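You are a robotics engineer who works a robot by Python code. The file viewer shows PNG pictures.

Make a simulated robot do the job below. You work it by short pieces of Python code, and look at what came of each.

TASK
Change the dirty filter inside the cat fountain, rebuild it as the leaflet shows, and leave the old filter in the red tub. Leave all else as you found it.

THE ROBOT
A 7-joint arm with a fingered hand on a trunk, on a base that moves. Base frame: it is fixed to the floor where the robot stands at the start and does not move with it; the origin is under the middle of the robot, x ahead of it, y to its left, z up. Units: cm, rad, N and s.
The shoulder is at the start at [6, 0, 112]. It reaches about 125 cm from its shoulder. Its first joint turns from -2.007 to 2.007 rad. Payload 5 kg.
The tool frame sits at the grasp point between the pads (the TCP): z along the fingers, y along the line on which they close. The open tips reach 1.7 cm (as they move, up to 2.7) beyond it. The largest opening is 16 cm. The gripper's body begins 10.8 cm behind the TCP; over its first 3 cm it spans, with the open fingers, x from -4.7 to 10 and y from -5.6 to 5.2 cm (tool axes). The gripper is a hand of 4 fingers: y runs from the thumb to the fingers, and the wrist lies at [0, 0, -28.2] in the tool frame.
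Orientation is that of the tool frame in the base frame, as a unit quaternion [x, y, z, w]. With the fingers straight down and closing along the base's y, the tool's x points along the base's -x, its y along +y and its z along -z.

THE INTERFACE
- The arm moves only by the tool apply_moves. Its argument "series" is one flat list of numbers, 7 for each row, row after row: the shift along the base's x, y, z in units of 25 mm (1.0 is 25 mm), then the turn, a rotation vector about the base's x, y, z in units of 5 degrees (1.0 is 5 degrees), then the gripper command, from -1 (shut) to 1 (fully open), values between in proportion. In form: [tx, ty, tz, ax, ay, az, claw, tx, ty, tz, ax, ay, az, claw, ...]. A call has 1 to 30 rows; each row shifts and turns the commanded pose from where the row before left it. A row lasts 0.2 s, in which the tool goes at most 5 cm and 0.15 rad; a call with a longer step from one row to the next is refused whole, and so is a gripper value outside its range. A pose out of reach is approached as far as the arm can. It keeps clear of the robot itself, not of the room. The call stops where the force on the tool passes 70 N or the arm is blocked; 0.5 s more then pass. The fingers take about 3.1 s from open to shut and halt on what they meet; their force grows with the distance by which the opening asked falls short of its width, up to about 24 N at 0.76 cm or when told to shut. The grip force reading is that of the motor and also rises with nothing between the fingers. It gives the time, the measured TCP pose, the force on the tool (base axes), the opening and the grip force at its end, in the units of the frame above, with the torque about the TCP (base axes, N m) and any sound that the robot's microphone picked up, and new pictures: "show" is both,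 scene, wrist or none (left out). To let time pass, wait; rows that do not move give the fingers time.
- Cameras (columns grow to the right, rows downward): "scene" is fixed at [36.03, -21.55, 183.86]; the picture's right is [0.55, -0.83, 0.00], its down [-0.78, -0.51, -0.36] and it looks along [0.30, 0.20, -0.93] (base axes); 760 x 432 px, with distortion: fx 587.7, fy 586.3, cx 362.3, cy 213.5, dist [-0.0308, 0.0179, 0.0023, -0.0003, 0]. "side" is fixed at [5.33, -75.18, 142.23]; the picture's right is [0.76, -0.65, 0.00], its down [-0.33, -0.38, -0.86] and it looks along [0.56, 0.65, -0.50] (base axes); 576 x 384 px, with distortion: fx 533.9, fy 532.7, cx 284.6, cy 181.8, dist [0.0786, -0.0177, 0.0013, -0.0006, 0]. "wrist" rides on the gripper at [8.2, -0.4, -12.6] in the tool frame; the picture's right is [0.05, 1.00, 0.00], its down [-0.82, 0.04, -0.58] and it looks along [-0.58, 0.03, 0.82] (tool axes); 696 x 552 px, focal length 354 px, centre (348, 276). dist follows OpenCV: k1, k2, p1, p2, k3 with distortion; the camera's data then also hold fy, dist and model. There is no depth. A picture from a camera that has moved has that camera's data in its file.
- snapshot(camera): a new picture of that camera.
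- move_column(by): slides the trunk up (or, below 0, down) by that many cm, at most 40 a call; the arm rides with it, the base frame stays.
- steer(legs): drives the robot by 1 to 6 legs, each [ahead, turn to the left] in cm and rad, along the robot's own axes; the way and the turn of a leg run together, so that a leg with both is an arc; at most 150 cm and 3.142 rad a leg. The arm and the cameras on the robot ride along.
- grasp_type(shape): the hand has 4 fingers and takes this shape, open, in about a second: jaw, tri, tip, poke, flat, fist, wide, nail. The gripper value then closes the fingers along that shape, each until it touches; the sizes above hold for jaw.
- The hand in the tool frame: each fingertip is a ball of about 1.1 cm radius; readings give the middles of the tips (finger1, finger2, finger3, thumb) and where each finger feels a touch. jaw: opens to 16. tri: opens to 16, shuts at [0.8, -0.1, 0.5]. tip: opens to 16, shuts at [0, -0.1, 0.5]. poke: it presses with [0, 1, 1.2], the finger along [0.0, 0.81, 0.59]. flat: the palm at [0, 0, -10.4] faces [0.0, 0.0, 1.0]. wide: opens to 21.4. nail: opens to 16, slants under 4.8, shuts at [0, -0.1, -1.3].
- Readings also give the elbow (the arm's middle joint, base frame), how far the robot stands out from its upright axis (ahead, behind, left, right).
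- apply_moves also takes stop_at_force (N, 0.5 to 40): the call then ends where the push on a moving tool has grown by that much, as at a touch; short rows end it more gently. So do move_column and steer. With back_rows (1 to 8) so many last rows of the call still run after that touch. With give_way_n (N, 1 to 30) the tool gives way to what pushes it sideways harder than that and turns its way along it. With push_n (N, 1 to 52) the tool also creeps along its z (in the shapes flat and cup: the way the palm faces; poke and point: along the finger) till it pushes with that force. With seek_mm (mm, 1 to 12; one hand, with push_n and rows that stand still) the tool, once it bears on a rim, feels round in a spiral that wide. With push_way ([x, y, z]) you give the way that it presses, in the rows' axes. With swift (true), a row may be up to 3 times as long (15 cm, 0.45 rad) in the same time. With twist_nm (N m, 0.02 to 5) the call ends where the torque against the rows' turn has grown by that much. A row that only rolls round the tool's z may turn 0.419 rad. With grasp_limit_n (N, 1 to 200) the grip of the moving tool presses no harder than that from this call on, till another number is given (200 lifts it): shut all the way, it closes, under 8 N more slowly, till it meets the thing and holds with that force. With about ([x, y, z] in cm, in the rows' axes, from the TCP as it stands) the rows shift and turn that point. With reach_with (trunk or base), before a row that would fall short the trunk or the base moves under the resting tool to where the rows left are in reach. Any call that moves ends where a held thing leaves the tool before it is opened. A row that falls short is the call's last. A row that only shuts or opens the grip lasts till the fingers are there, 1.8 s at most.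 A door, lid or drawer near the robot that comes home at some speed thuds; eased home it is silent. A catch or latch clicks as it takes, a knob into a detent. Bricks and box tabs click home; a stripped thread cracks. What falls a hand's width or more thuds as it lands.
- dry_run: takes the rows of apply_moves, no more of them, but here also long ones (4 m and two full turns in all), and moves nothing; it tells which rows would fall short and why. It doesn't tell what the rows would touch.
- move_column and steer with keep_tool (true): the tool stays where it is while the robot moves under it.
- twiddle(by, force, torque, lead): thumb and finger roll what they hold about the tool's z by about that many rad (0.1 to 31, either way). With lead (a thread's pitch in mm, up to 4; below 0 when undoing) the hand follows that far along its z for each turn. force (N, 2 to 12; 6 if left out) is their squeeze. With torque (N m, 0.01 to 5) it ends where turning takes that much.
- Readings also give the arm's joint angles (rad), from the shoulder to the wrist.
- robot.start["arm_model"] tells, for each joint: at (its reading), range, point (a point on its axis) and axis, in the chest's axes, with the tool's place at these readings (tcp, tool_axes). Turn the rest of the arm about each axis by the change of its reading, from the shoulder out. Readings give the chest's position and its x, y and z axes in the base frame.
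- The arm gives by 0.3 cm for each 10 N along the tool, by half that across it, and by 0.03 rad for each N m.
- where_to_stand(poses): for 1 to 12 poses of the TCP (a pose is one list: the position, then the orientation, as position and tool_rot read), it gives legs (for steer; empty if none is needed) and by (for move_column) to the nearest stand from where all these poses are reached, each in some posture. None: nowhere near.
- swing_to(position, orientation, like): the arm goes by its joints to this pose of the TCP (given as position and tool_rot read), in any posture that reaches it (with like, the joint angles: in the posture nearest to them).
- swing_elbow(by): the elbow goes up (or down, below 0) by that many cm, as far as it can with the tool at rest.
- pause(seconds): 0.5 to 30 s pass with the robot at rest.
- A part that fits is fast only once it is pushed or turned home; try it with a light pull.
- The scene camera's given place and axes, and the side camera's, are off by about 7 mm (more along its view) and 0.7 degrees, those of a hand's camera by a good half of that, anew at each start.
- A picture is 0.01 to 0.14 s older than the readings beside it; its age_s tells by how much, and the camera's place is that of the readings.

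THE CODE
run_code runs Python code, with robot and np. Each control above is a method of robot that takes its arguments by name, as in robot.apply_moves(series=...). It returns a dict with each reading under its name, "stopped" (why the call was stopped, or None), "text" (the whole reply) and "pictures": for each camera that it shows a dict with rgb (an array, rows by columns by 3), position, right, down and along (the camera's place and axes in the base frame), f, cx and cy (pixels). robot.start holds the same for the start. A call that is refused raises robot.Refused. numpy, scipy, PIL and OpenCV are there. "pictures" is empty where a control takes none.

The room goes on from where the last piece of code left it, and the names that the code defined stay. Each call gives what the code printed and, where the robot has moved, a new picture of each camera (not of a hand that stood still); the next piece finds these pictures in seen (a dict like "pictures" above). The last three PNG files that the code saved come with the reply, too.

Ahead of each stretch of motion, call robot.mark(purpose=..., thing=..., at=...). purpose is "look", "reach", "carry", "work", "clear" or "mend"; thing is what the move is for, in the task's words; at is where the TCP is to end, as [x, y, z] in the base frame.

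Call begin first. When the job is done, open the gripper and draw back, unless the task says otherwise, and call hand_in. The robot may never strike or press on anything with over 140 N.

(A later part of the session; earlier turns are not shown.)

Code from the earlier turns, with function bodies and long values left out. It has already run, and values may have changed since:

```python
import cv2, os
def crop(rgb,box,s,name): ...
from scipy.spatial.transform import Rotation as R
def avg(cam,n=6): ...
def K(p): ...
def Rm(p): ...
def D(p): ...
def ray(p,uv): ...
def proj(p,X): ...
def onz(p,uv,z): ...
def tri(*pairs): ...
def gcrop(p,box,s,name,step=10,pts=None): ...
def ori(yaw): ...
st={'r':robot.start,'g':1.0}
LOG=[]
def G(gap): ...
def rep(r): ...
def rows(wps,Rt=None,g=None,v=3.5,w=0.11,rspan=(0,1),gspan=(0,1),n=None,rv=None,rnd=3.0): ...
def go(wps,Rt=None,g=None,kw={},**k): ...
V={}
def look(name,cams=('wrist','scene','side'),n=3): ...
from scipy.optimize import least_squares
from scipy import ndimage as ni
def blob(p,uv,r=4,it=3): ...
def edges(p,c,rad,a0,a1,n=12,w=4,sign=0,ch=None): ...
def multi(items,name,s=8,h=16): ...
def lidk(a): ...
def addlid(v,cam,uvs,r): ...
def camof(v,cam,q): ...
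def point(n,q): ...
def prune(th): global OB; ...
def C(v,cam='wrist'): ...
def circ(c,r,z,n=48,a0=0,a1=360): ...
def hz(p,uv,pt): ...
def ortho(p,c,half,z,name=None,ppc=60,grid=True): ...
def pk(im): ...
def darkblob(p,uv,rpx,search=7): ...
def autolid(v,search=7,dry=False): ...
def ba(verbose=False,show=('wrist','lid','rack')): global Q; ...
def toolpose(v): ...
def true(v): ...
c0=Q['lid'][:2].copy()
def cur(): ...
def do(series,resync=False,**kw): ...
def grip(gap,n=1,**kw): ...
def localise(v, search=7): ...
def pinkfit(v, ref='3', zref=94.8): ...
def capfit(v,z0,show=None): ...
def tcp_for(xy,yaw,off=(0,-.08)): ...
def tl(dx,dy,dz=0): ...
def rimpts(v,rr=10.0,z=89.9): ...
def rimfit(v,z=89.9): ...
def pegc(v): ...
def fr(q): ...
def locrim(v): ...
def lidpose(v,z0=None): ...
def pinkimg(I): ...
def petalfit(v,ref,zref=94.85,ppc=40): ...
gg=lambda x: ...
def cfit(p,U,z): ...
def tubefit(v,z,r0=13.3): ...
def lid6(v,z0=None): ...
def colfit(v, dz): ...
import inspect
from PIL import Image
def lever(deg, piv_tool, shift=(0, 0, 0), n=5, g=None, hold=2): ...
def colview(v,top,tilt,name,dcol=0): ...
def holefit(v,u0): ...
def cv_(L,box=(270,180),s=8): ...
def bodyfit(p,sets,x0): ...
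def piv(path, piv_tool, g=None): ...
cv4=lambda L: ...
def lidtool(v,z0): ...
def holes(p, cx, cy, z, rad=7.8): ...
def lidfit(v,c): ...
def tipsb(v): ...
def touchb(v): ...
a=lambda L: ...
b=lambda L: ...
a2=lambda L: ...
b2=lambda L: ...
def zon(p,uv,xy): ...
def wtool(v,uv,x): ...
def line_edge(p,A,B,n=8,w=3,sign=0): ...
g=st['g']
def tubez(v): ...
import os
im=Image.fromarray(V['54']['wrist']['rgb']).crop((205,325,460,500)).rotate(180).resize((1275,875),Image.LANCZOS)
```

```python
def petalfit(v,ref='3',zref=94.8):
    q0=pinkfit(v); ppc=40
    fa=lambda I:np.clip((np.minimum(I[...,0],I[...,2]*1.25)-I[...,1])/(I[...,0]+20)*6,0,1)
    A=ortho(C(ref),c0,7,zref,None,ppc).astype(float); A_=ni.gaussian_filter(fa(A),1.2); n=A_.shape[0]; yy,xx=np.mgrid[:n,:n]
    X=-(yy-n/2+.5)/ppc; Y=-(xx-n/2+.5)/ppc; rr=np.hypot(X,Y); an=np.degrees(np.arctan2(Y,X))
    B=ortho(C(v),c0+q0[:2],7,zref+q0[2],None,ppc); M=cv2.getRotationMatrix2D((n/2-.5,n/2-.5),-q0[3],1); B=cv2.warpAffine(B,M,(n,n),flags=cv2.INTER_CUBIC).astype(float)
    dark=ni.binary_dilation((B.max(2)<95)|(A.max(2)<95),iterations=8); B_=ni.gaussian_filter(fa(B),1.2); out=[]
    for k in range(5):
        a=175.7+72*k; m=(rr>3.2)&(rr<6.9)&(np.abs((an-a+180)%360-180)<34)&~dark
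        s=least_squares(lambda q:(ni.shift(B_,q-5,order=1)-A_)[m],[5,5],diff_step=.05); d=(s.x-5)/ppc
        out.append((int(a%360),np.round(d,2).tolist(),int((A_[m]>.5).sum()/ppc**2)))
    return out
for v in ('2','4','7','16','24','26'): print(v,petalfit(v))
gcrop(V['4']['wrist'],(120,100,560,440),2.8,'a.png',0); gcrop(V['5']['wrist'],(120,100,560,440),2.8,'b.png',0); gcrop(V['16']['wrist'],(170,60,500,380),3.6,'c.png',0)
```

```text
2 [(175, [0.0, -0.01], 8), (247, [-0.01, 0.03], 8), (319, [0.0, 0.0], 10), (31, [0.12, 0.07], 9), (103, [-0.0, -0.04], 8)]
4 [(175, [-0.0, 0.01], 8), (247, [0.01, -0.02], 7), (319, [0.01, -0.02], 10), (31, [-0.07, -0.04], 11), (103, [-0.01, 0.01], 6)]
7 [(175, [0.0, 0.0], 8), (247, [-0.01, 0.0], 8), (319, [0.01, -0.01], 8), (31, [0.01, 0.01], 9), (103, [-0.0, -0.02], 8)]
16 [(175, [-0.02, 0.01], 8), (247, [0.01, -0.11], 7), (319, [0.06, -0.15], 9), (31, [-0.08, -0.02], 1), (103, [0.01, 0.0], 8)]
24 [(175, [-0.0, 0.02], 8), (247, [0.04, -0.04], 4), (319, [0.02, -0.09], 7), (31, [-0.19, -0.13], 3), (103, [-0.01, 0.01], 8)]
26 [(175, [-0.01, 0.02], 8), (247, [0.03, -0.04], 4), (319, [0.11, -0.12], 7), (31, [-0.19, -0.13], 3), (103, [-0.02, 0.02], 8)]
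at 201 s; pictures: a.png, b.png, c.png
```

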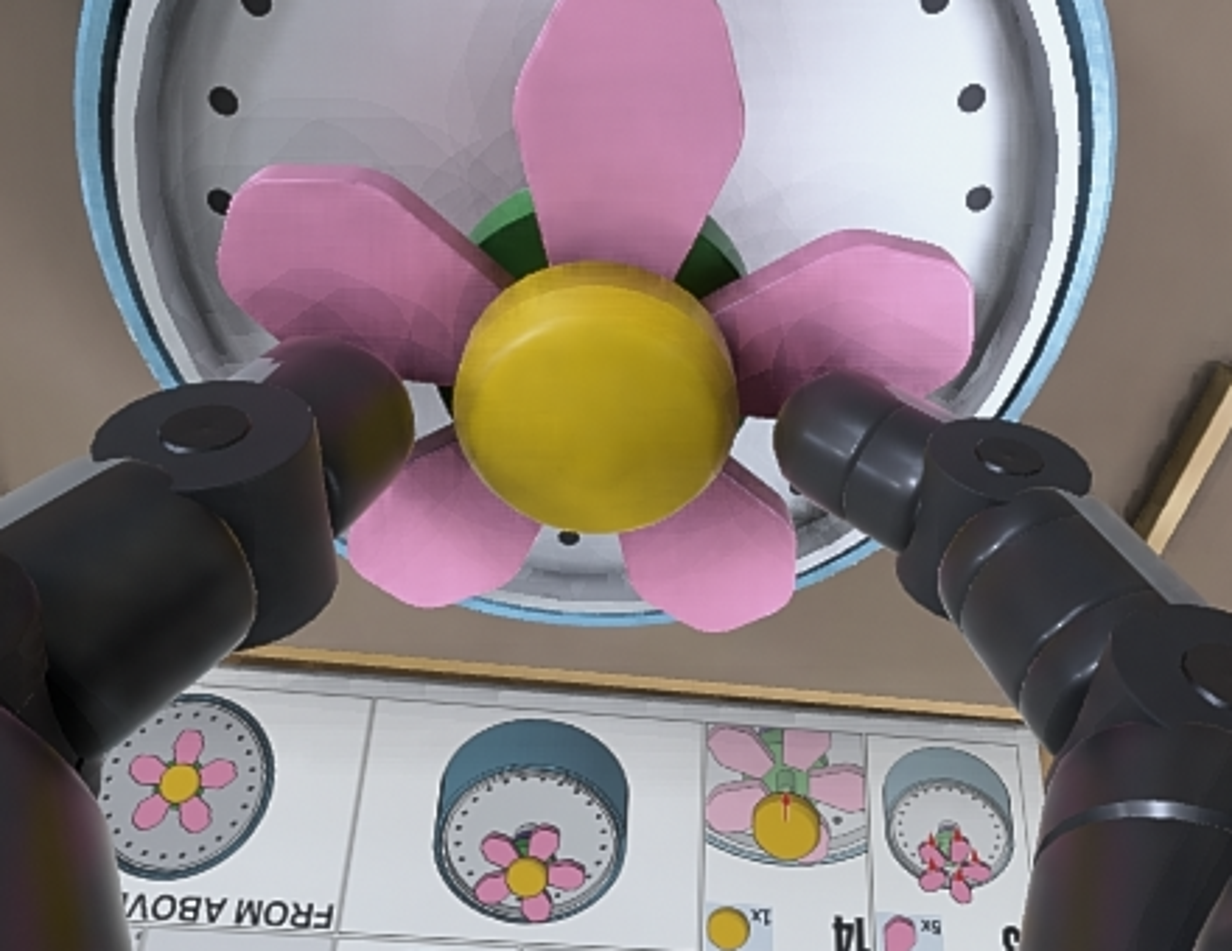

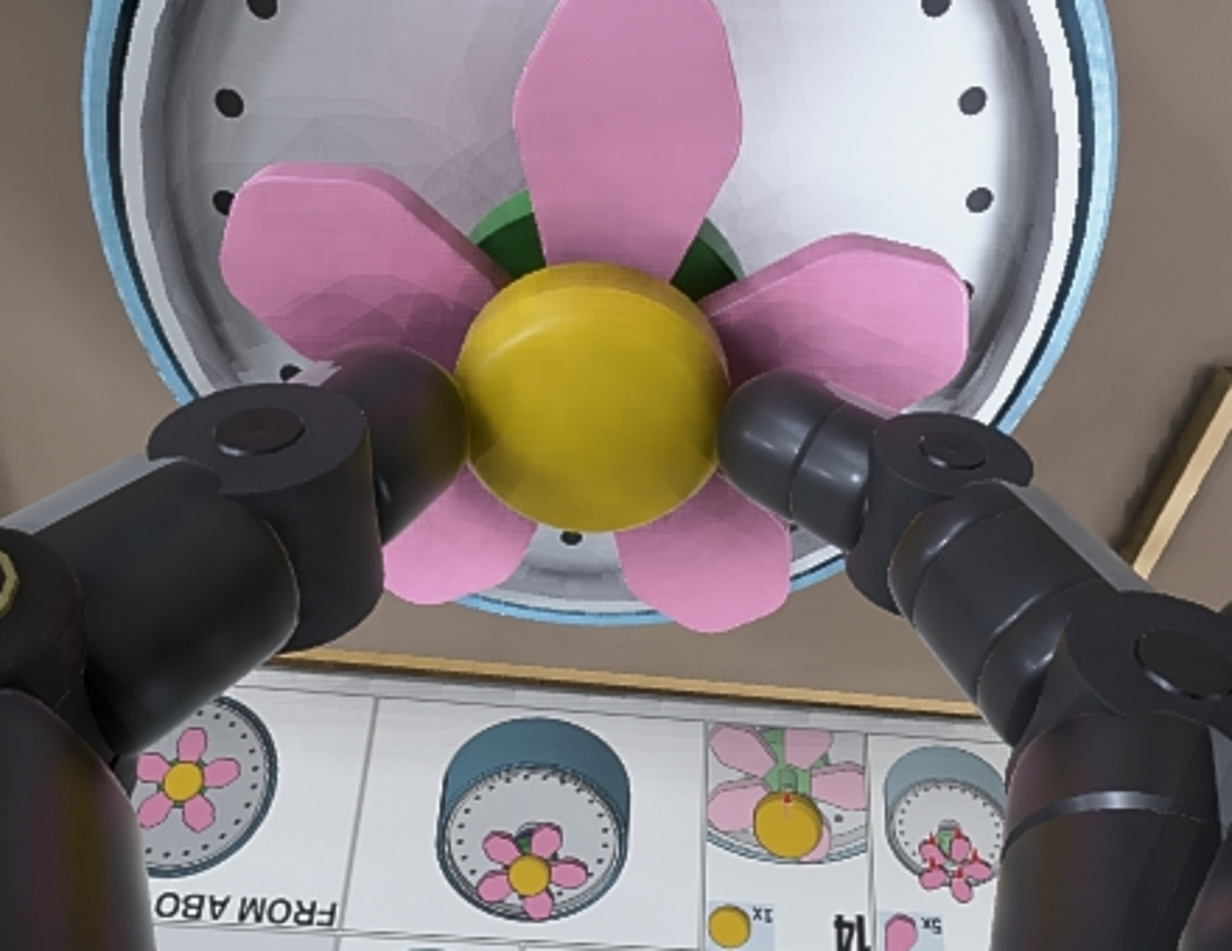

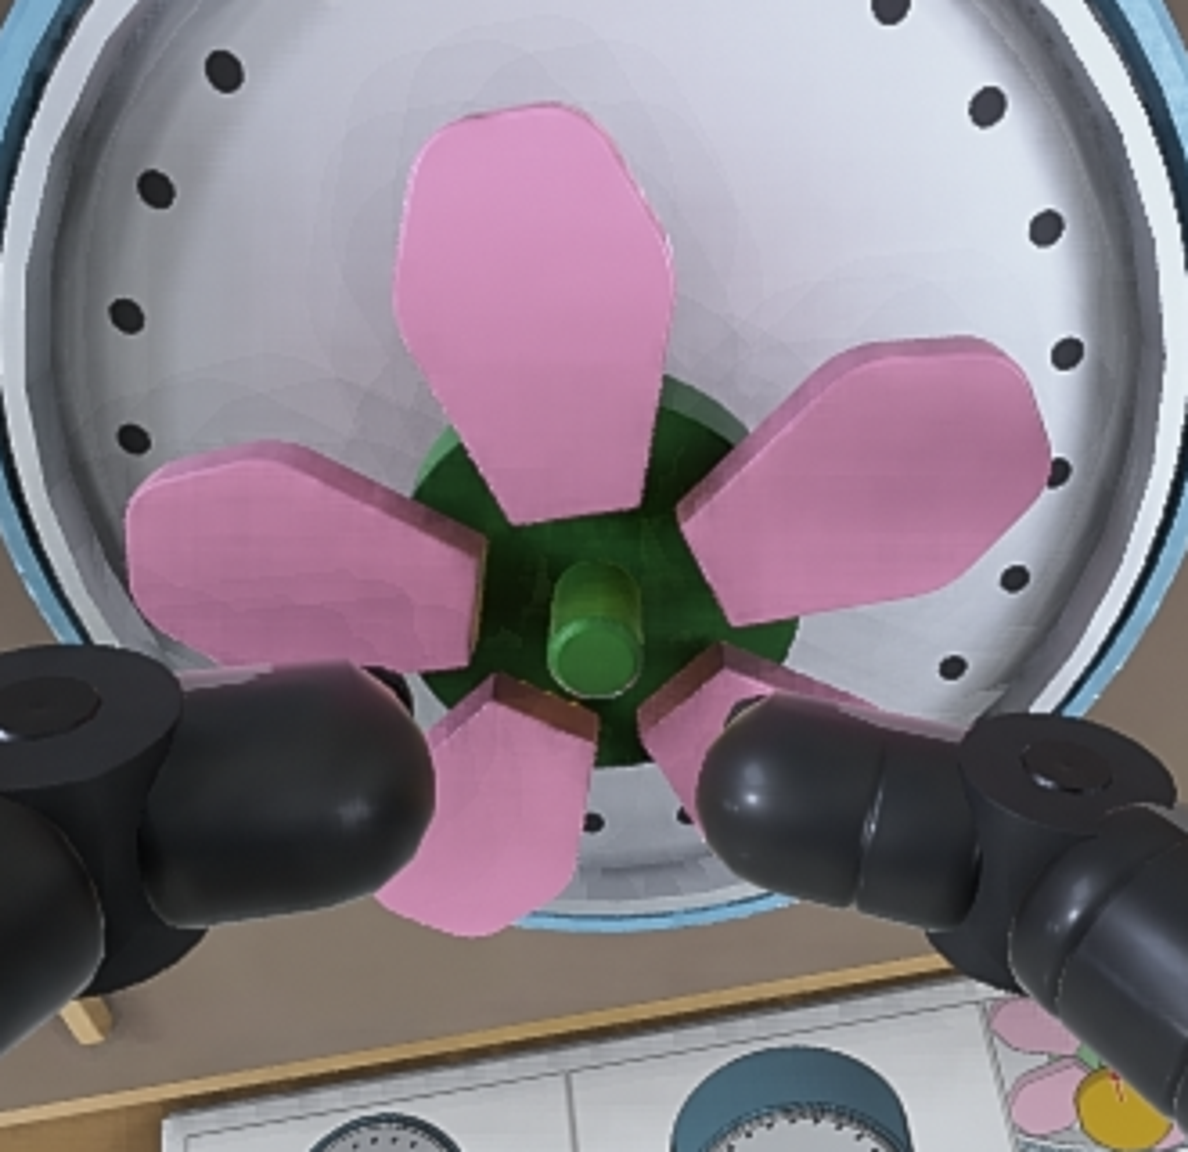

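```python
g=st['g']
robot.mark(purpose='mend',thing='orange tube',at=[60.0,0.7,91.7])
r=do([-.03/2.5,-.04/2.5,-.3/2.5,0,0,0,g, 0,0,-.4/2.5,0,0,0,g, 0,0,-.4/2.5,0,0,0,g, 0,0,-.35/2.5,0,0,0,g,0,0,-.3/2.5,0,0,0,g]+[0,0,0,0,0,0,g]*5)
look('80',cams=('wrist',)); print(locrim('80'),tubez('80'))
gcrop(V['80']['wrist'],(220,130,480,340),4,'w.png',20)
```

```text
t 203.3 pos [60.19, 0.9, 91.7] rot [  0.13  -0.51 -89.76] F [-1.8, 3.8, 28.4] T [-0.05, 0.06, -0.02] gap 1.49 gf 23.5 stop None
    mean force: [-1.0, 4.18, 28.96]
    fingertips: [[3.01, 9.46, 0.46], [-0.04, 1.58, -1.35], [-2.98, 9.54, 0.49], [-0.03, -1.98, -1.55]]
    touch: [-, [-0.33, 0.84, -0.47], -, [0.01, -1.08, -0.47]]
    joints allow a turn about the tool's z of: [4.014, -4.014]
    est [59.99  0.71 91.03] read-est [0.2  0.19 0.67]
[60.09  0.71 91.76] (263.22, array([59.98,  1.33, 92.93]))
at 203 s; pictures: scene, wrist, side, w.png
```

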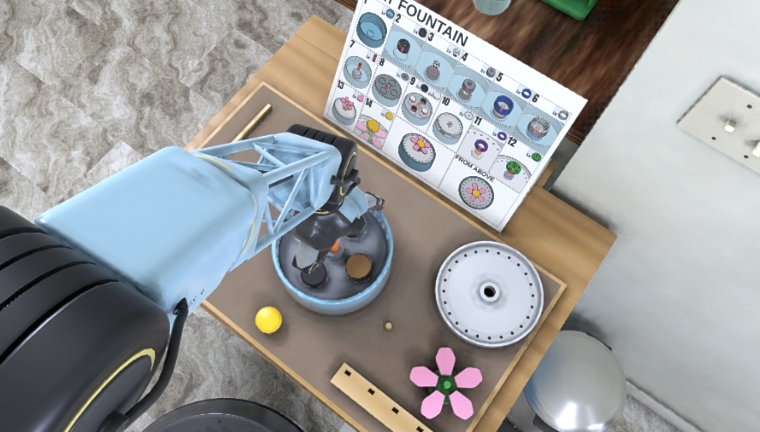

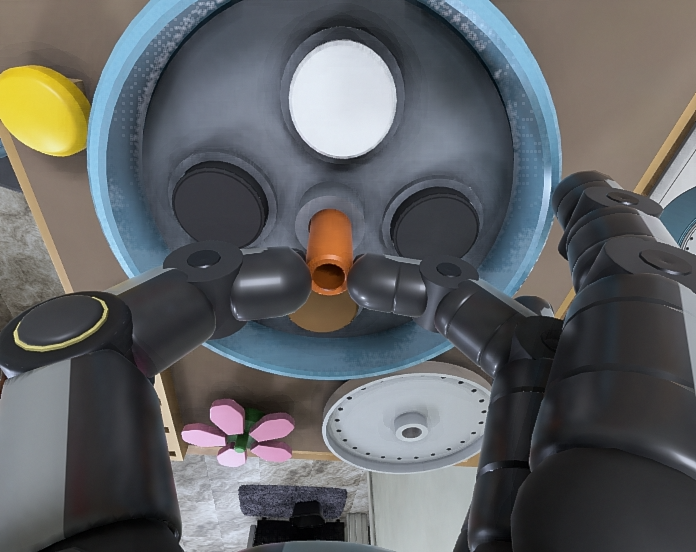

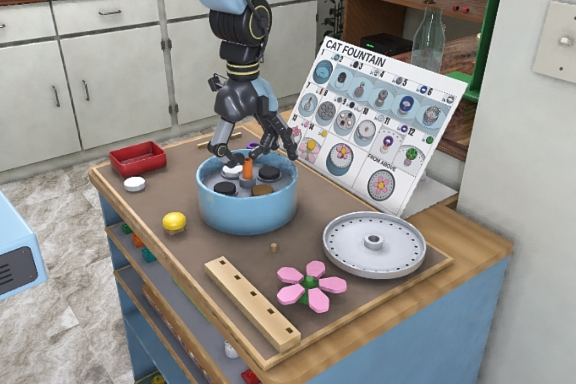

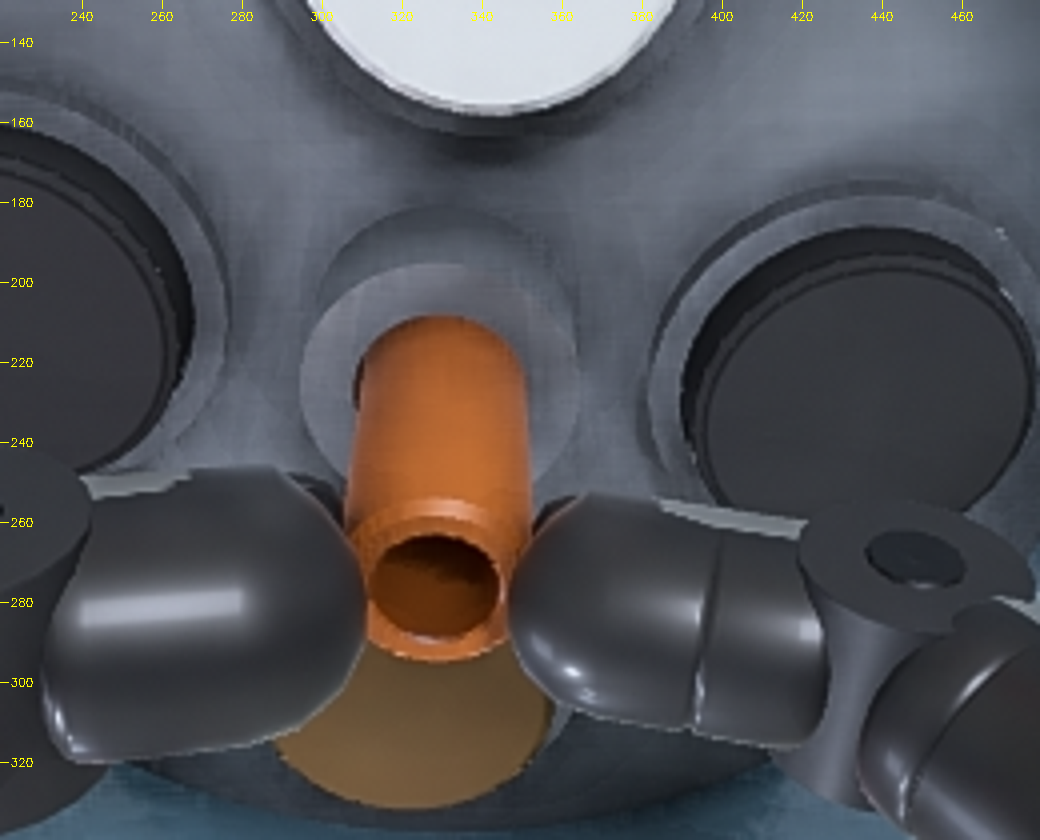

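```python
g=st['g']
r=do([.02/2.5,.04/2.5,.5/2.5,0,0,0,g, .02/2.5,.03/2.5,.5/2.5,0,0,0,g, 0,0,.35/2.5,0,0,0,g]+[0,0,0,0,0,0,g]*3)
for dz in (.2,.17):
    if r['mean force'][2]<-1.5: break
    r=do([0,0,dz/2.5,0,0,0,g]+[0,0,0,0,0,0,g]*4)
look('81',cams=('wrist','side')); print(locrim('81'),tubez('81'))
gcrop(V['81']['wrist'],(220,130,480,340),4,'w.png',20)
```

```text
t 204.6 pos [59.98, 0.84, 92.0] rot [  0.13  -0.13 -89.84] F [0.1, -1.4, -0.7] T [-0.01, 0.02, 0.01] gap 1.02 gf 24.2 stop None
    mean force: [0.24, 0.29, 0.5]
    fingertips: [[3.01, 9.46, 0.46], [0.01, 1.5, -1.21], [-2.98, 9.54, 0.49], [0.0, -1.93, -1.45]]
    touch: [-, [-0.25, 0.67, -0.29], -, [0.0, -1.09, -0.26]]
    joints allow a turn about the tool's z of: [4.014, -4.014]
    est [60.03  0.78 92.38] read-est [-0.05  0.06 -0.38]
t 205.7 pos [60.0, 0.89, 92.09] rot [  0.13  -0.13 -89.84] F [0.4, 0.2, 0.4] T [0.04, 0.0, 0.01] gap 1.01 gf 24.5 stop None
    mean force: [-0.23, 0.36, -0.3]
    fingertips: [[3.01, 9.46, 0.46], [0.01, 1.5, -1.21], [-2.98, 9.54, 0.49], [0.0, -1.93, -1.45]]
    touch: [-, [-0.31, 0.79, -0.29], -, [0.05, -1.14, -0.27]]
    joints allow a turn about the tool's z of: [4.014, -4.014]
    est [60.03  0.78 92.58] read-est [-0.03  0.11 -0.49]
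t 206.8 pos [60.05, 0.87, 92.35] rot [  0.13  -0.13 -89.84] F [0.8, -0.7, -1.1] T [0.01, -0.03, 0.01] gap 0.98 gf 24.2 stop None
    mean force: [-0.22, 0.07, -0.86]
    fingertips: [[3.01, 9.46, 0.46], [0.01, 1.5, -1.21], [-2.98, 9.54, 0.49], [0.0, -1.93, -1.45]]
    touch: [-, [-0.28, 0.8, -0.18], -, [0.01, -1.11, -0.29]]
    joints allow a turn about the tool's z of: [4.014, -4.014]
    est [60.03  0.78 92.75] read-est [ 0.02  0.09 -0.4 ]
[60.02  0.76 92.39] (259.89, array([59.91,  1.33, 93.25]))
at 207 s; pictures: scene, wrist, side, w.png
```

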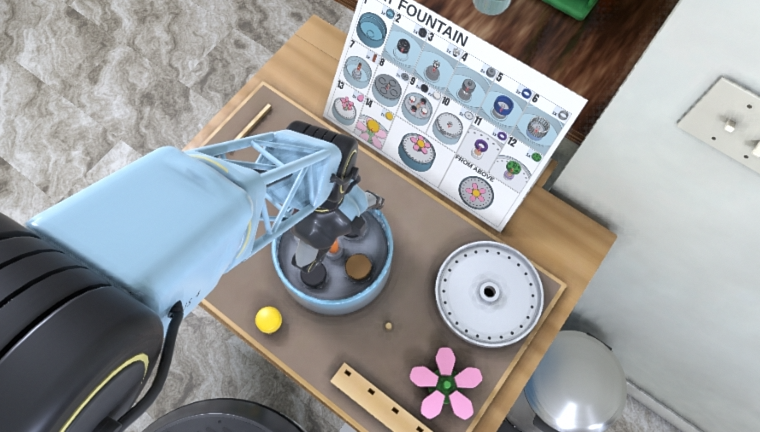

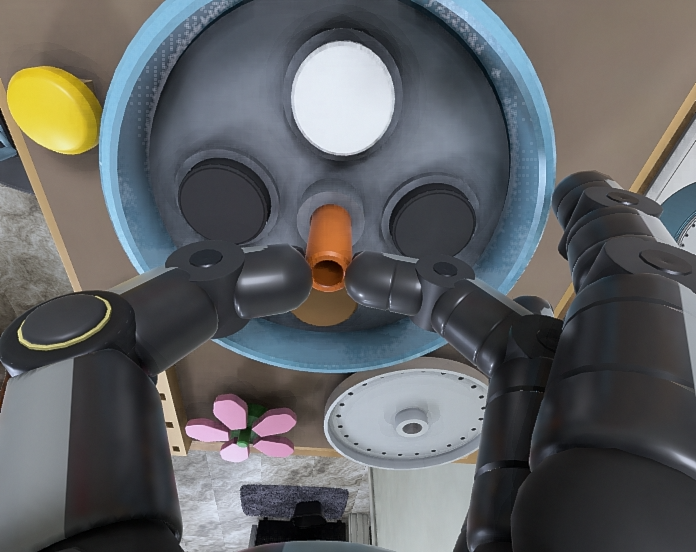

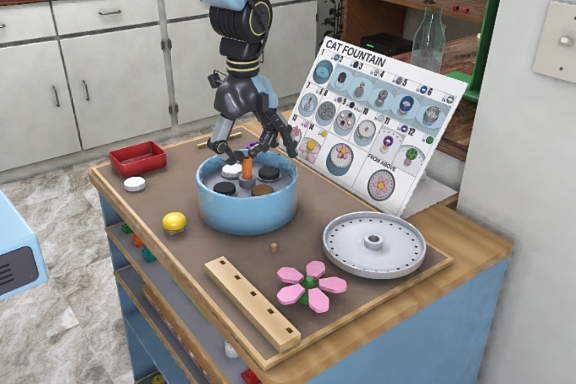

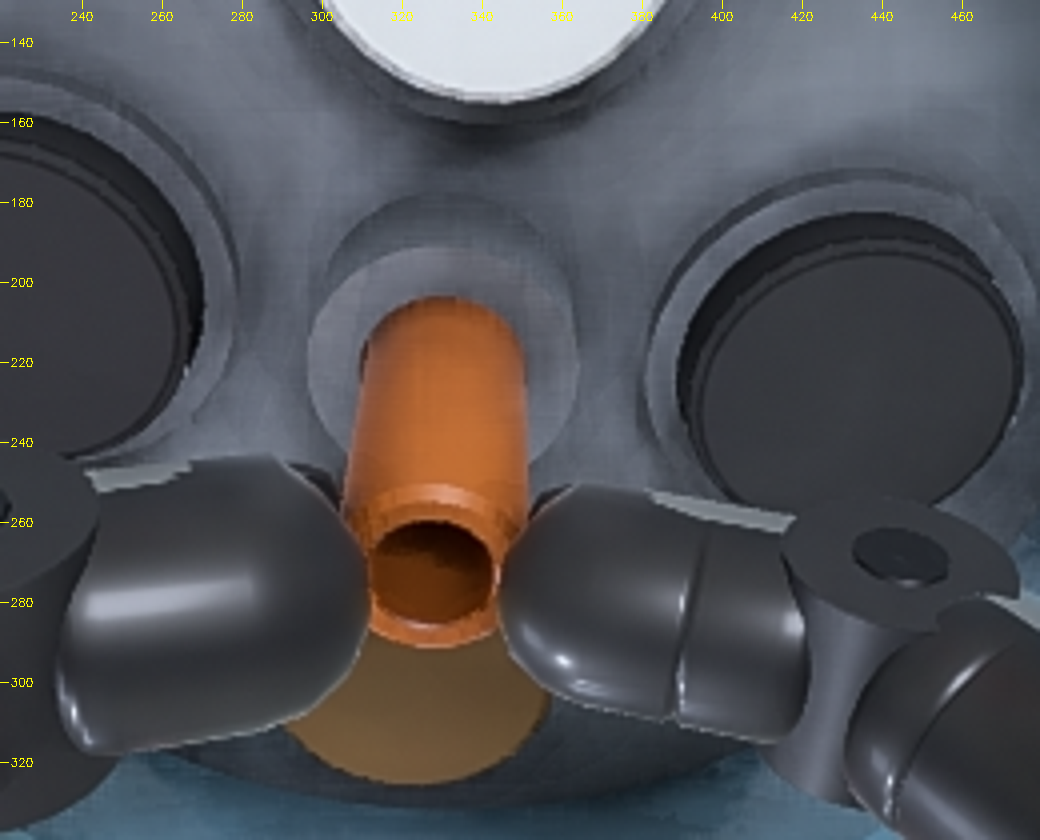

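```python
g=st['g']
r=do([0,0,.3/2.5,0,0,0,g, 0,0,.45/2.5,0,0,0,g, 0,0,.4/2.5,0,0,0,g, 0,0,.2/2.5,0,0,0,g]+[0,0,0,0,0,0,g]*3)
look('82',cams=('wrist','side')); print(locrim('82'),tubez('82'))
def trayfit(v,dz=0):
    p=C(v); g_=p['rgb'].astype(float).mean(2); out={}
    for nm,c in (('white',(60.27,6.06)),('blackF',(54.55,1.03)),('blackB',(65.28,.35))):
        z=88.3+dz; uc=proj(p,[c[0],c[1],z])[0]; U=[]
        for q in proj(p,circ(c,2.17,z,37)[:-1]):
            d=(q-uc)/np.linalg.norm(q-uc); s=np.arange(-5,5,.1); qq=q+s[:,None]*d; val=ni.map_coordinates(g_,[qq[:,1],qq[:,0]],order=1); U.append(qq[np.argmax(np.abs(ni.gaussian_filter1d(val,5,order=1)))])
        out[nm]=cfit(p,np.array(U),z)
    return out
print(trayfit('81',0)); print(trayfit('82',1.35))
gcrop(V['82']['side'],(190,130,305,215),10,'s.png',10)
```

```text
t 208.3 pos [60.02, 0.87, 93.66] rot [  0.13  -0.13 -89.84] F [-0.4, 0.7, -1.9] T [0.0, 0.02, -0.02] gap 0.93 gf 23.5 stop None
    mean force: [0.0, -0.22, -2.07]
    fingertips: [[3.01, 9.46, 0.46], [0.01, 1.5, -1.21], [-2.98, 9.54, 0.49], [0.0, -1.93, -1.45]]
    touch: [-, [-0.32, 0.77, -0.25], -, [-0.05, -1.19, -0.25]]
    joints allow a turn about the tool's z of: [4.014, -4.014]
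    est [60.03  0.78 94.1 ] read-est [-0.01  0.09 -0.44]
[59.99  0.75 93.73] (259.76, array([59.88,  1.33, 94.59]))
{'white': array([60.18,  6.07,  2.19]), 'blackF': array([54.48,  1.03,  2.17]), 'blackB': array([65.19,  0.35,  2.17])}
{'white': array([60.18,  6.05,  2.18]), 'blackF': array([54.52,  1.07,  2.14]), 'blackB': array([65.2 ,  0.3 ,  2.18])}
at 208 s; pictures: scene, wrist, side, s.png
```

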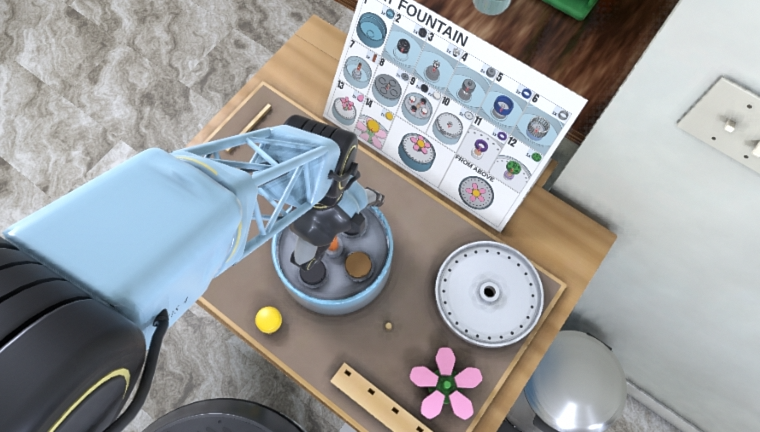

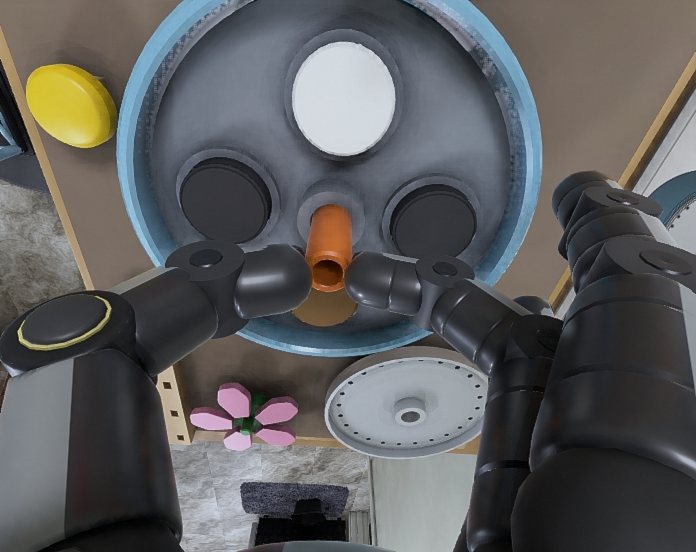

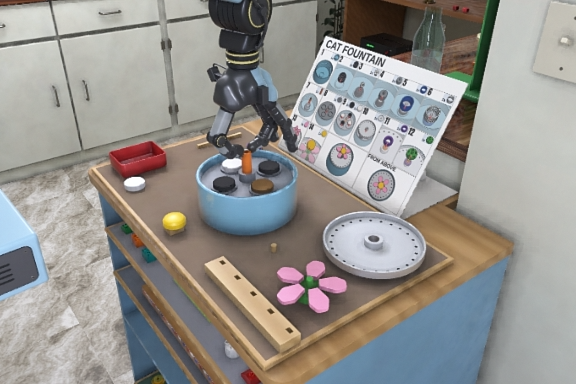

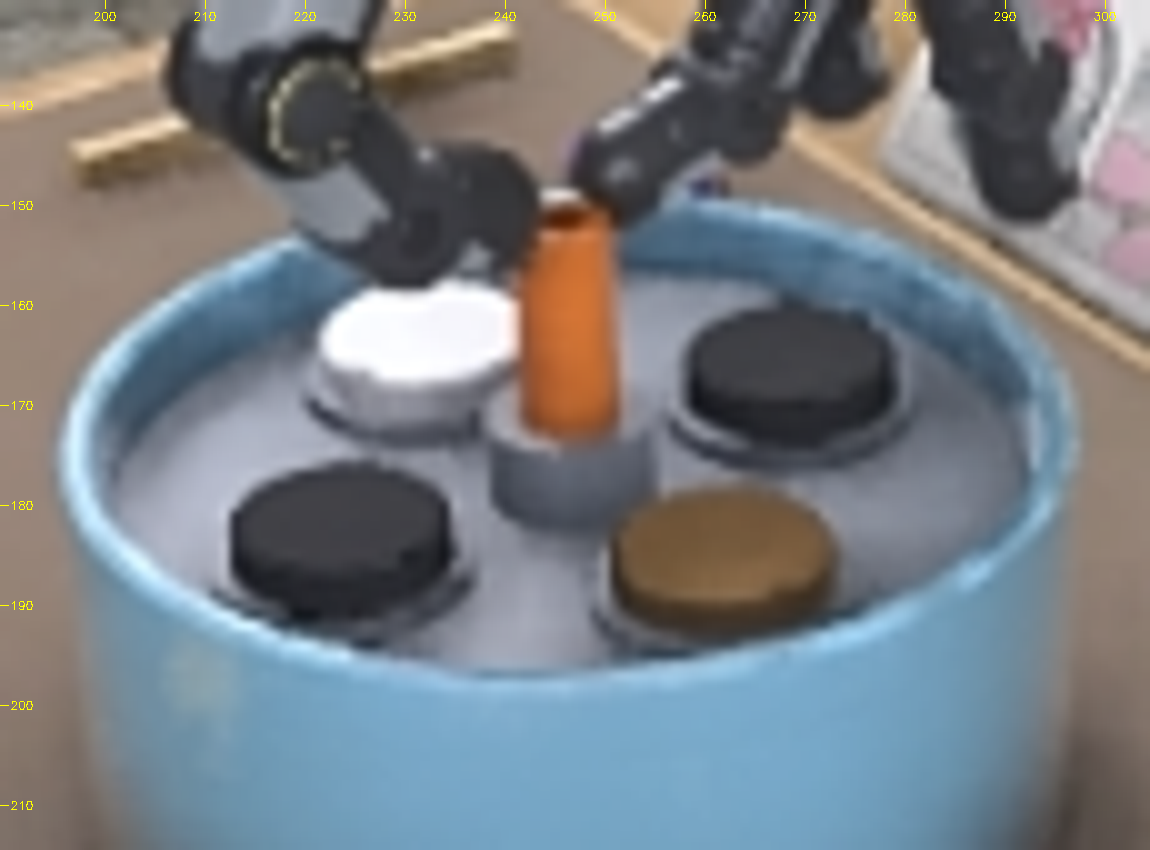

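```python
g=st['g']
r=do([.02/2.5,0,-.3/2.5,0,0,0,g, .02/2.5,0,-.45/2.5,0,0,0,g, 0,0,-.4/2.5,0,0,0,g, 0,0,-.25/2.5,0,0,0,g,0,0,-.2/2.5,0,0,0,g]+[0,0,0,0,0,0,g]*3)
look('83',cams=('wrist',)); print(locrim('83'),tubez('83')); print(trayfit('83',0))
```

```text
t 210.0 pos [60.02, 0.87, 92.26] rot [  0.13  -0.13 -89.84] F [0.0, 0.2, -0.7] T [0.01, 0.03, 0.03] gap 0.94 gf 23.9 stop None
    mean force: [0.21, -0.1, -0.45]
    fingertips: [[3.01, 9.46, 0.46], [-0.01, 1.52, -1.13], [-2.98, 9.54, 0.49], [0.0, -1.93, -1.45]]
    touch: [-, [-0.3, 0.79, -0.12], -, [-0.02, -1.06, -0.25]]
    joints allow a turn about the tool's z of: [4.014, -4.014]
    est [60.07  0.78 92.5 ] read-est [-0.05  0.09 -0.24]
[59.97  0.71 92.25] (259.95, array([59.87,  1.33, 93.18]))
{'white': array([60.19,  6.04,  2.18]), 'blackF': array([54.48,  1.02,  2.17]), 'blackB': array([65.18,  0.33,  2.14])}
at 210 s; pictures: scene, wrist, side
```

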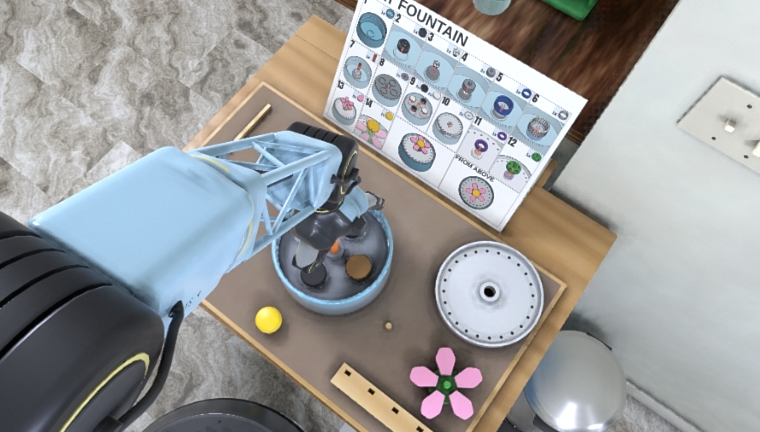

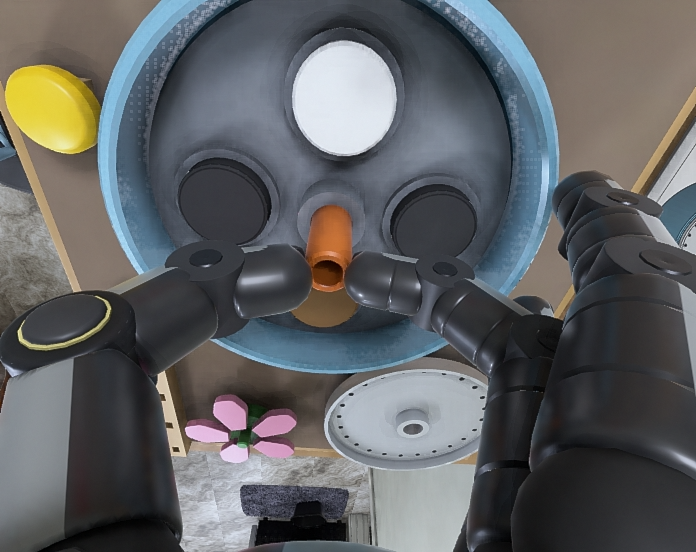

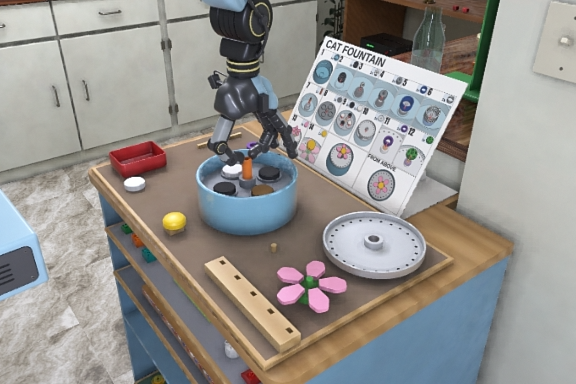

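```python
g=st['g']
r=do([.02/2.5,0,-.25/2.5,0,0,0,g, 0,0,-.3/2.5,0,0,0,g, 0,0,-.35/2.5,0,0,0,g, 0,0,-.35/2.5,0,0,0,g]+[0,0,0,0,0,0,g]*4)
look('84',cams=('wrist',)); print(locrim('84'),tubez('84'))
```

```text
t 211.7 pos [60.18, 0.79, 91.94] rot [  0.13  -0.25 -89.84] F [-1.1, -0.3, 20.8] T [-0.03, 0.07, 0.01] gap 1.23 gf 24.0 stop None
    mean force: [-1.5, -0.38, 21.78]
    fingertips: [[3.01, 9.46, 0.46], [-0.03, 1.53, -1.18], [-2.98, 9.54, 0.49], [0.03, -1.97, -1.47]]
    touch: [-, [-0.32, 0.91, -0.27], -, [0.0, -1.17, -0.43]]
    joints allow a turn about the tool's z of: [4.014, -4.014]
    est [60.09  0.78 91.25] read-est [0.09 0.01 0.69]
[60.11  0.74 91.87] (261.89, array([60.  ,  1.33, 92.89]))
at 212 s; pictures: scene, wrist, side
```

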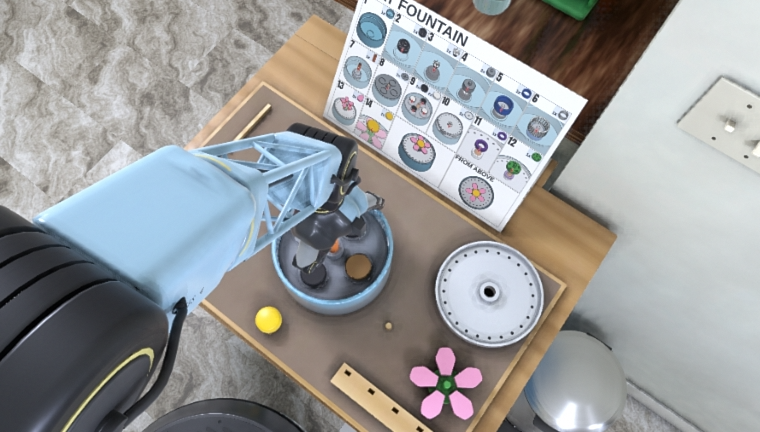

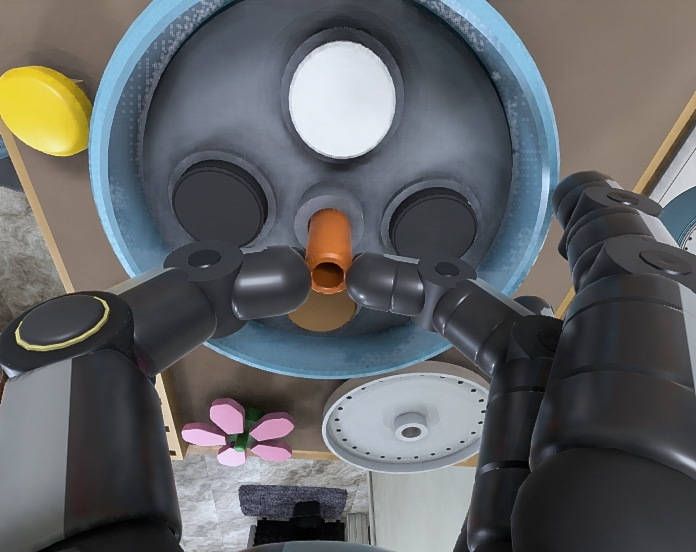

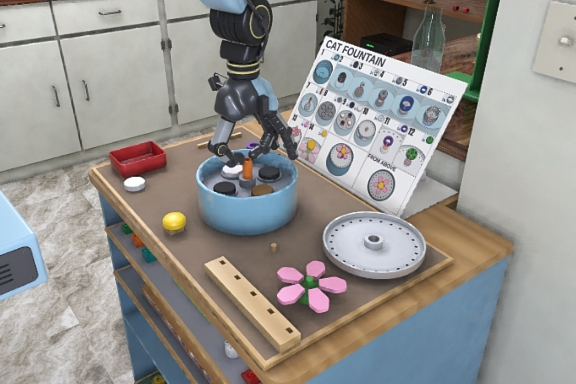

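```python
g=st['g']
r=do([-.03/2.5,0,.5/2.5,0,0,0,g, -.02/2.5,0,.45/2.5,0,0,0,g, 0,0,.3/2.5,0,0,0,g, 0,0,.15/2.5,0,0,0,g]+[0,0,0,0,0,0,g]*4)
look('85',cams=('wrist',)); print(locrim('85'),tubez('85'))
print(V['4']['r']['wrist_force'],V['4']['r']['torque'],V['4']['r']['stopped'],V['5']['r']['wrist_force'],V['5']['r']['torque'])
```

```text
t 213.4 pos [60.03, 0.85, 92.38] rot [  0.    -0.13 -89.92] F [0.9, 0.5, -0.2] T [-0.01, -0.02, -0.01] gap 0.97 gf 23.7 stop None
    mean force: [-0.05, 0.38, -0.62]
    fingertips: [[3.01, 9.46, 0.46], [-0.03, 1.53, -1.18], [-2.98, 9.54, 0.49], [0.06, -1.99, -1.38]]
    touch: [-, [-0.3, 0.77, -0.35], -, [0.02, -1.15, -0.32]]
    joints allow a turn about the tool's z of: [4.014, -4.014]
    est [60.04  0.78 92.65] read-est [-0.01  0.07 -0.27]
[60.01  0.79 92.37] (259.94, array([59.9 ,  1.33, 93.18]))
[0.0, 0.2, 1.9] [0.06, -0.03, 0.0] stopped in row 4: the force on the tool changed by as much as was asked; the commanded pose now lies on the row's line, as far along as the tool got [-0.2, 1.0, 3.6] [0.01, 0.02, 0.05]
at 213 s; pictures: scene, wrist, side
```

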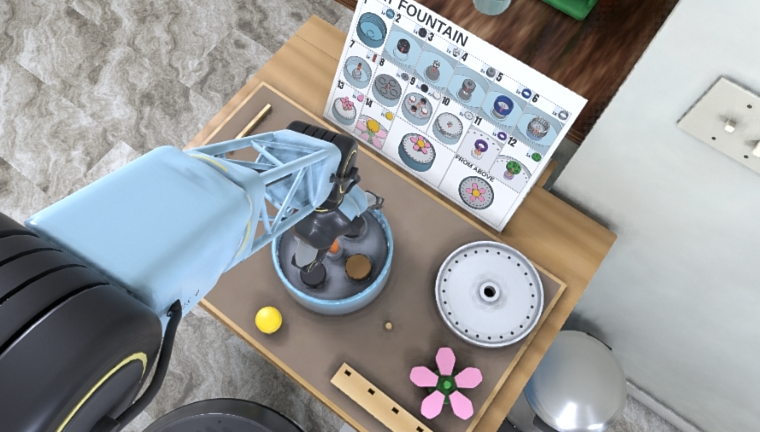

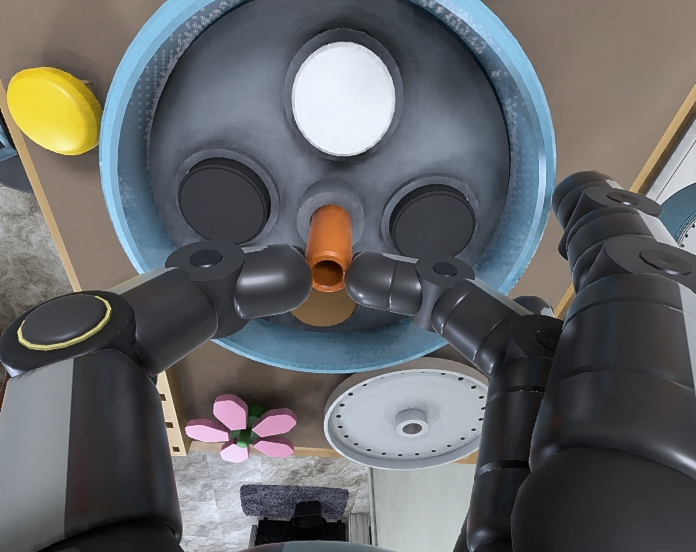

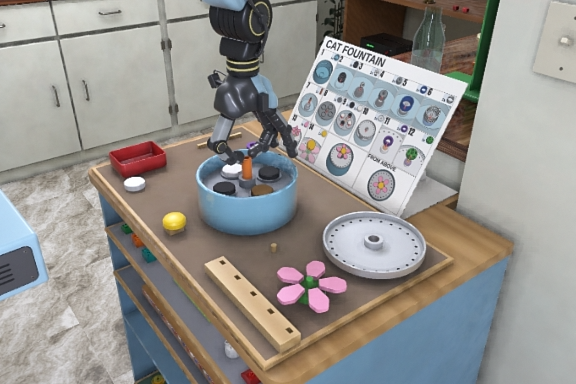

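```python
g=st['g']; st['R']=R.from_matrix(toolpose('85')[1])
robot.mark(purpose='work',thing='orange tube',at=[60.0,0.7,92.0])
r=do([0,-.03/2.5,-.3/2.5,0,0,0,g, 0,0,-.35/2.5,0,0,0,g,0,0,0,0,0,0,g,0,0,0,0,0,0,g])
# turn about the tube's own axis
ax=np.array([59.92,.70])-np.array([60.01,.76]); 
r=robot.apply_moves(series=[0,0,0,0,0,-1.5,g]*11+[0,0,0,0,0,0,g]*2,about=[float(ax[0]),float(ax[1]),0.],twist_nm=.12); rep(r)
look('86'); print(locrim('86')); print(trayfit('86',0))
```

```text
t 214.3 pos [60.15, 0.96, 91.94] rot [  0.    -0.25 -89.92] F [0.7, -1.4, 6.4] T [0.0, 0.02, 0.02] gap 1.0 gf 24.1 stop None
    mean force: [0.37, -0.71, 6.29]
    fingertips: [[3.01, 9.46, 0.46], [-0.03, 1.53, -1.18], [-2.98, 9.54, 0.49], [0.06, -1.99, -1.38]]
    touch: [-, [-0.25, 0.81, -0.36], -, [0.06, -1.06, -0.33]]
    joints allow a turn about the tool's z of: [4.014, -4.014]
    est [60.04  0.75 92.  ] read-est [ 0.11  0.21 -0.06]
t 217.2 pos [60.04, 0.74, 91.99] rot [  -0.35   -0.17 -172.43] F [1.6, 0.4, 8.5] T [0.04, 0.01, 0.07] gap 1.01 gf 23.9 stop None
    mean force: [-0.27, -1.29, 8.15]
    fingertips: [[3.01, 9.46, 0.46], [-0.03, 1.53, -1.18], [-2.98, 9.54, 0.49], [0.06, -1.99, -1.38]]
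    touch: [-, [-0.33, 0.86, -0.25], -, [0.03, -1.09, -0.29]]
    joints allow a turn about the tool's z of: [2.618, -5.411]
[60.    0.64 91.98]
{'white': array([60.31,  6.11,  2.18]), 'blackF': array([54.51,  1.04,  2.09]), 'blackB': array([65.28,  0.36,  2.19])}
at 217 s; pictures: scene, wrist, side
```

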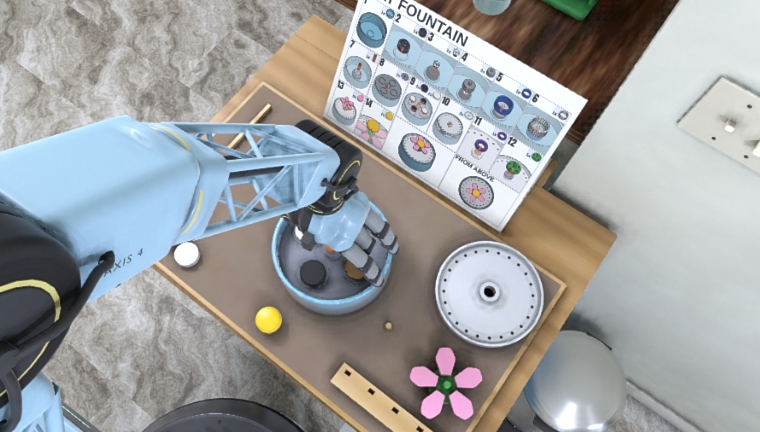

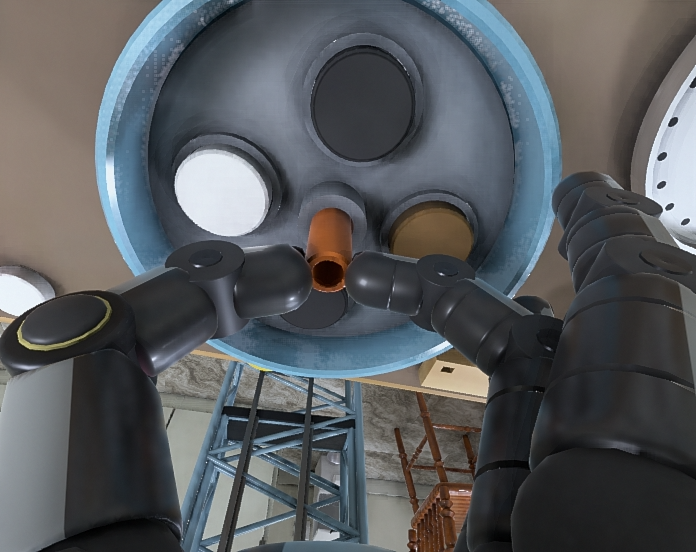

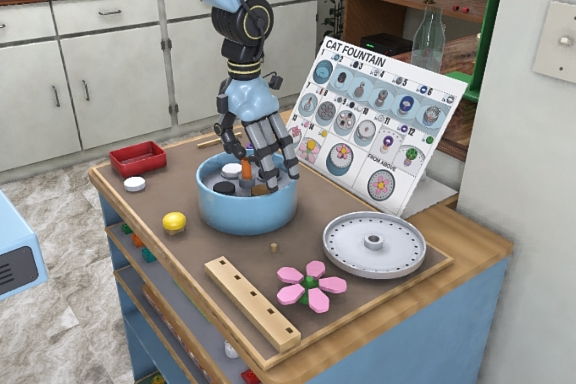

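```python
g=st['g']
ax2=R.from_euler('z',-82.5,degrees=True).apply([ax[0],ax[1],0])
r=robot.apply_moves(series=[0,0,0,0,0,1.5,g]*11+[0,0,.35/2.5,0,0,0,g],about=[float(x) for x in ax2],twist_nm=.15); rep(r)
robot.mark(purpose='clear',thing='orange tube',at=[60.0,0.7,96])
st['p']=np.array([60.01,.74,92.05]); st['R']=ori(-90)
r=do([0,0,0,0,0,0,G(2.8)])
r=go([st['p']+[0,0,3.2],[59.7,-3.6,96.3]],None,G(6),n=7,gspan=(.45,1),rnd=1.5)
r=rep(robot.grasp_type(shape='tri')); st['g']=1
look('87'); print(locrim('87')); print(trayfit('87',0))
```

```text
t 219.9 pos [60.11, 1.02, 92.14] rot [  0.    -0.13 -89.84] F [0.2, 0.2, 1.7] T [-0.02, 0.0, 0.01] gap 0.95 gf 23.3 stop None
    fingertips: [[3.01, 9.46, 0.46], [-0.03, 1.53, -1.18], [-2.98, 9.54, 0.49], [0.06, -1.99, -1.38]]
    touch: [-, [-0.07, 0.84, -0.33], -, [-0.06, -1.19, -0.35]]
    joints allow a turn about the tool's z of: [4.014, -4.014]
t 221.6 pos [59.98, 1.07, 92.05] rot [  0.    -0.13 -89.84] F [-1.0, 0.0, -0.6] T [-0.01, 0.03, -0.02] gap 2.91 gf 0.0 stop None
    mean force: [-0.17, 0.06, 0.95]
    fingertips: [[3.01, 11.9, -1.01], [0.01, 2.42, -1.18], [-2.96, 12.39, -1.33], [-0.02, -2.7, -1.38]]
    joints allow a turn about the tool's z of: [4.014, -4.014]
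    est [60.01  0.74 92.05] read-est [-0.03  0.33  0.  ]
t 223.5 pos [59.84, -3.37, 96.24] rot [  0.    -0.13 -89.84] F [-0.3, -0.1, 0.2] T [-0.01, -0.02, -0.02] gap 5.44 gf 0.0 stop None
    fingertips: [[3.04, 12.32, -1.48], [0.0, 3.97, -0.38], [-2.91, 12.56, -1.5], [0.01, -4.16, -0.64]]
    joints allow a turn about the tool's z of: [4.014, -4.014]
    est [59.7 -3.6 96.3] read-est [ 0.14  0.23 -0.06]
t 224.4 pos [59.62, -3.48, 96.24] rot [  0.    -0.13 -89.84] F [-0.6, -0.7, -0.3] T [0.0, 0.01, -0.02] gap 15.97 gf 0.1 stop None
    fingertips: [[2.96, 9.21, 0.63], [0.04, 8.7, 0.69], [-2.91, 12.56, -1.5], [0.02, -8.79, 0.58]]
[59.7  -3.58 96.28]
{'white': array([60.27,  6.  ,  2.05]), 'blackF': array([54.54,  1.14,  2.2 ]), 'blackB': array([65.2 ,  0.4 ,  2.18])}
at 224 s; pictures: scene, wrist, side
```

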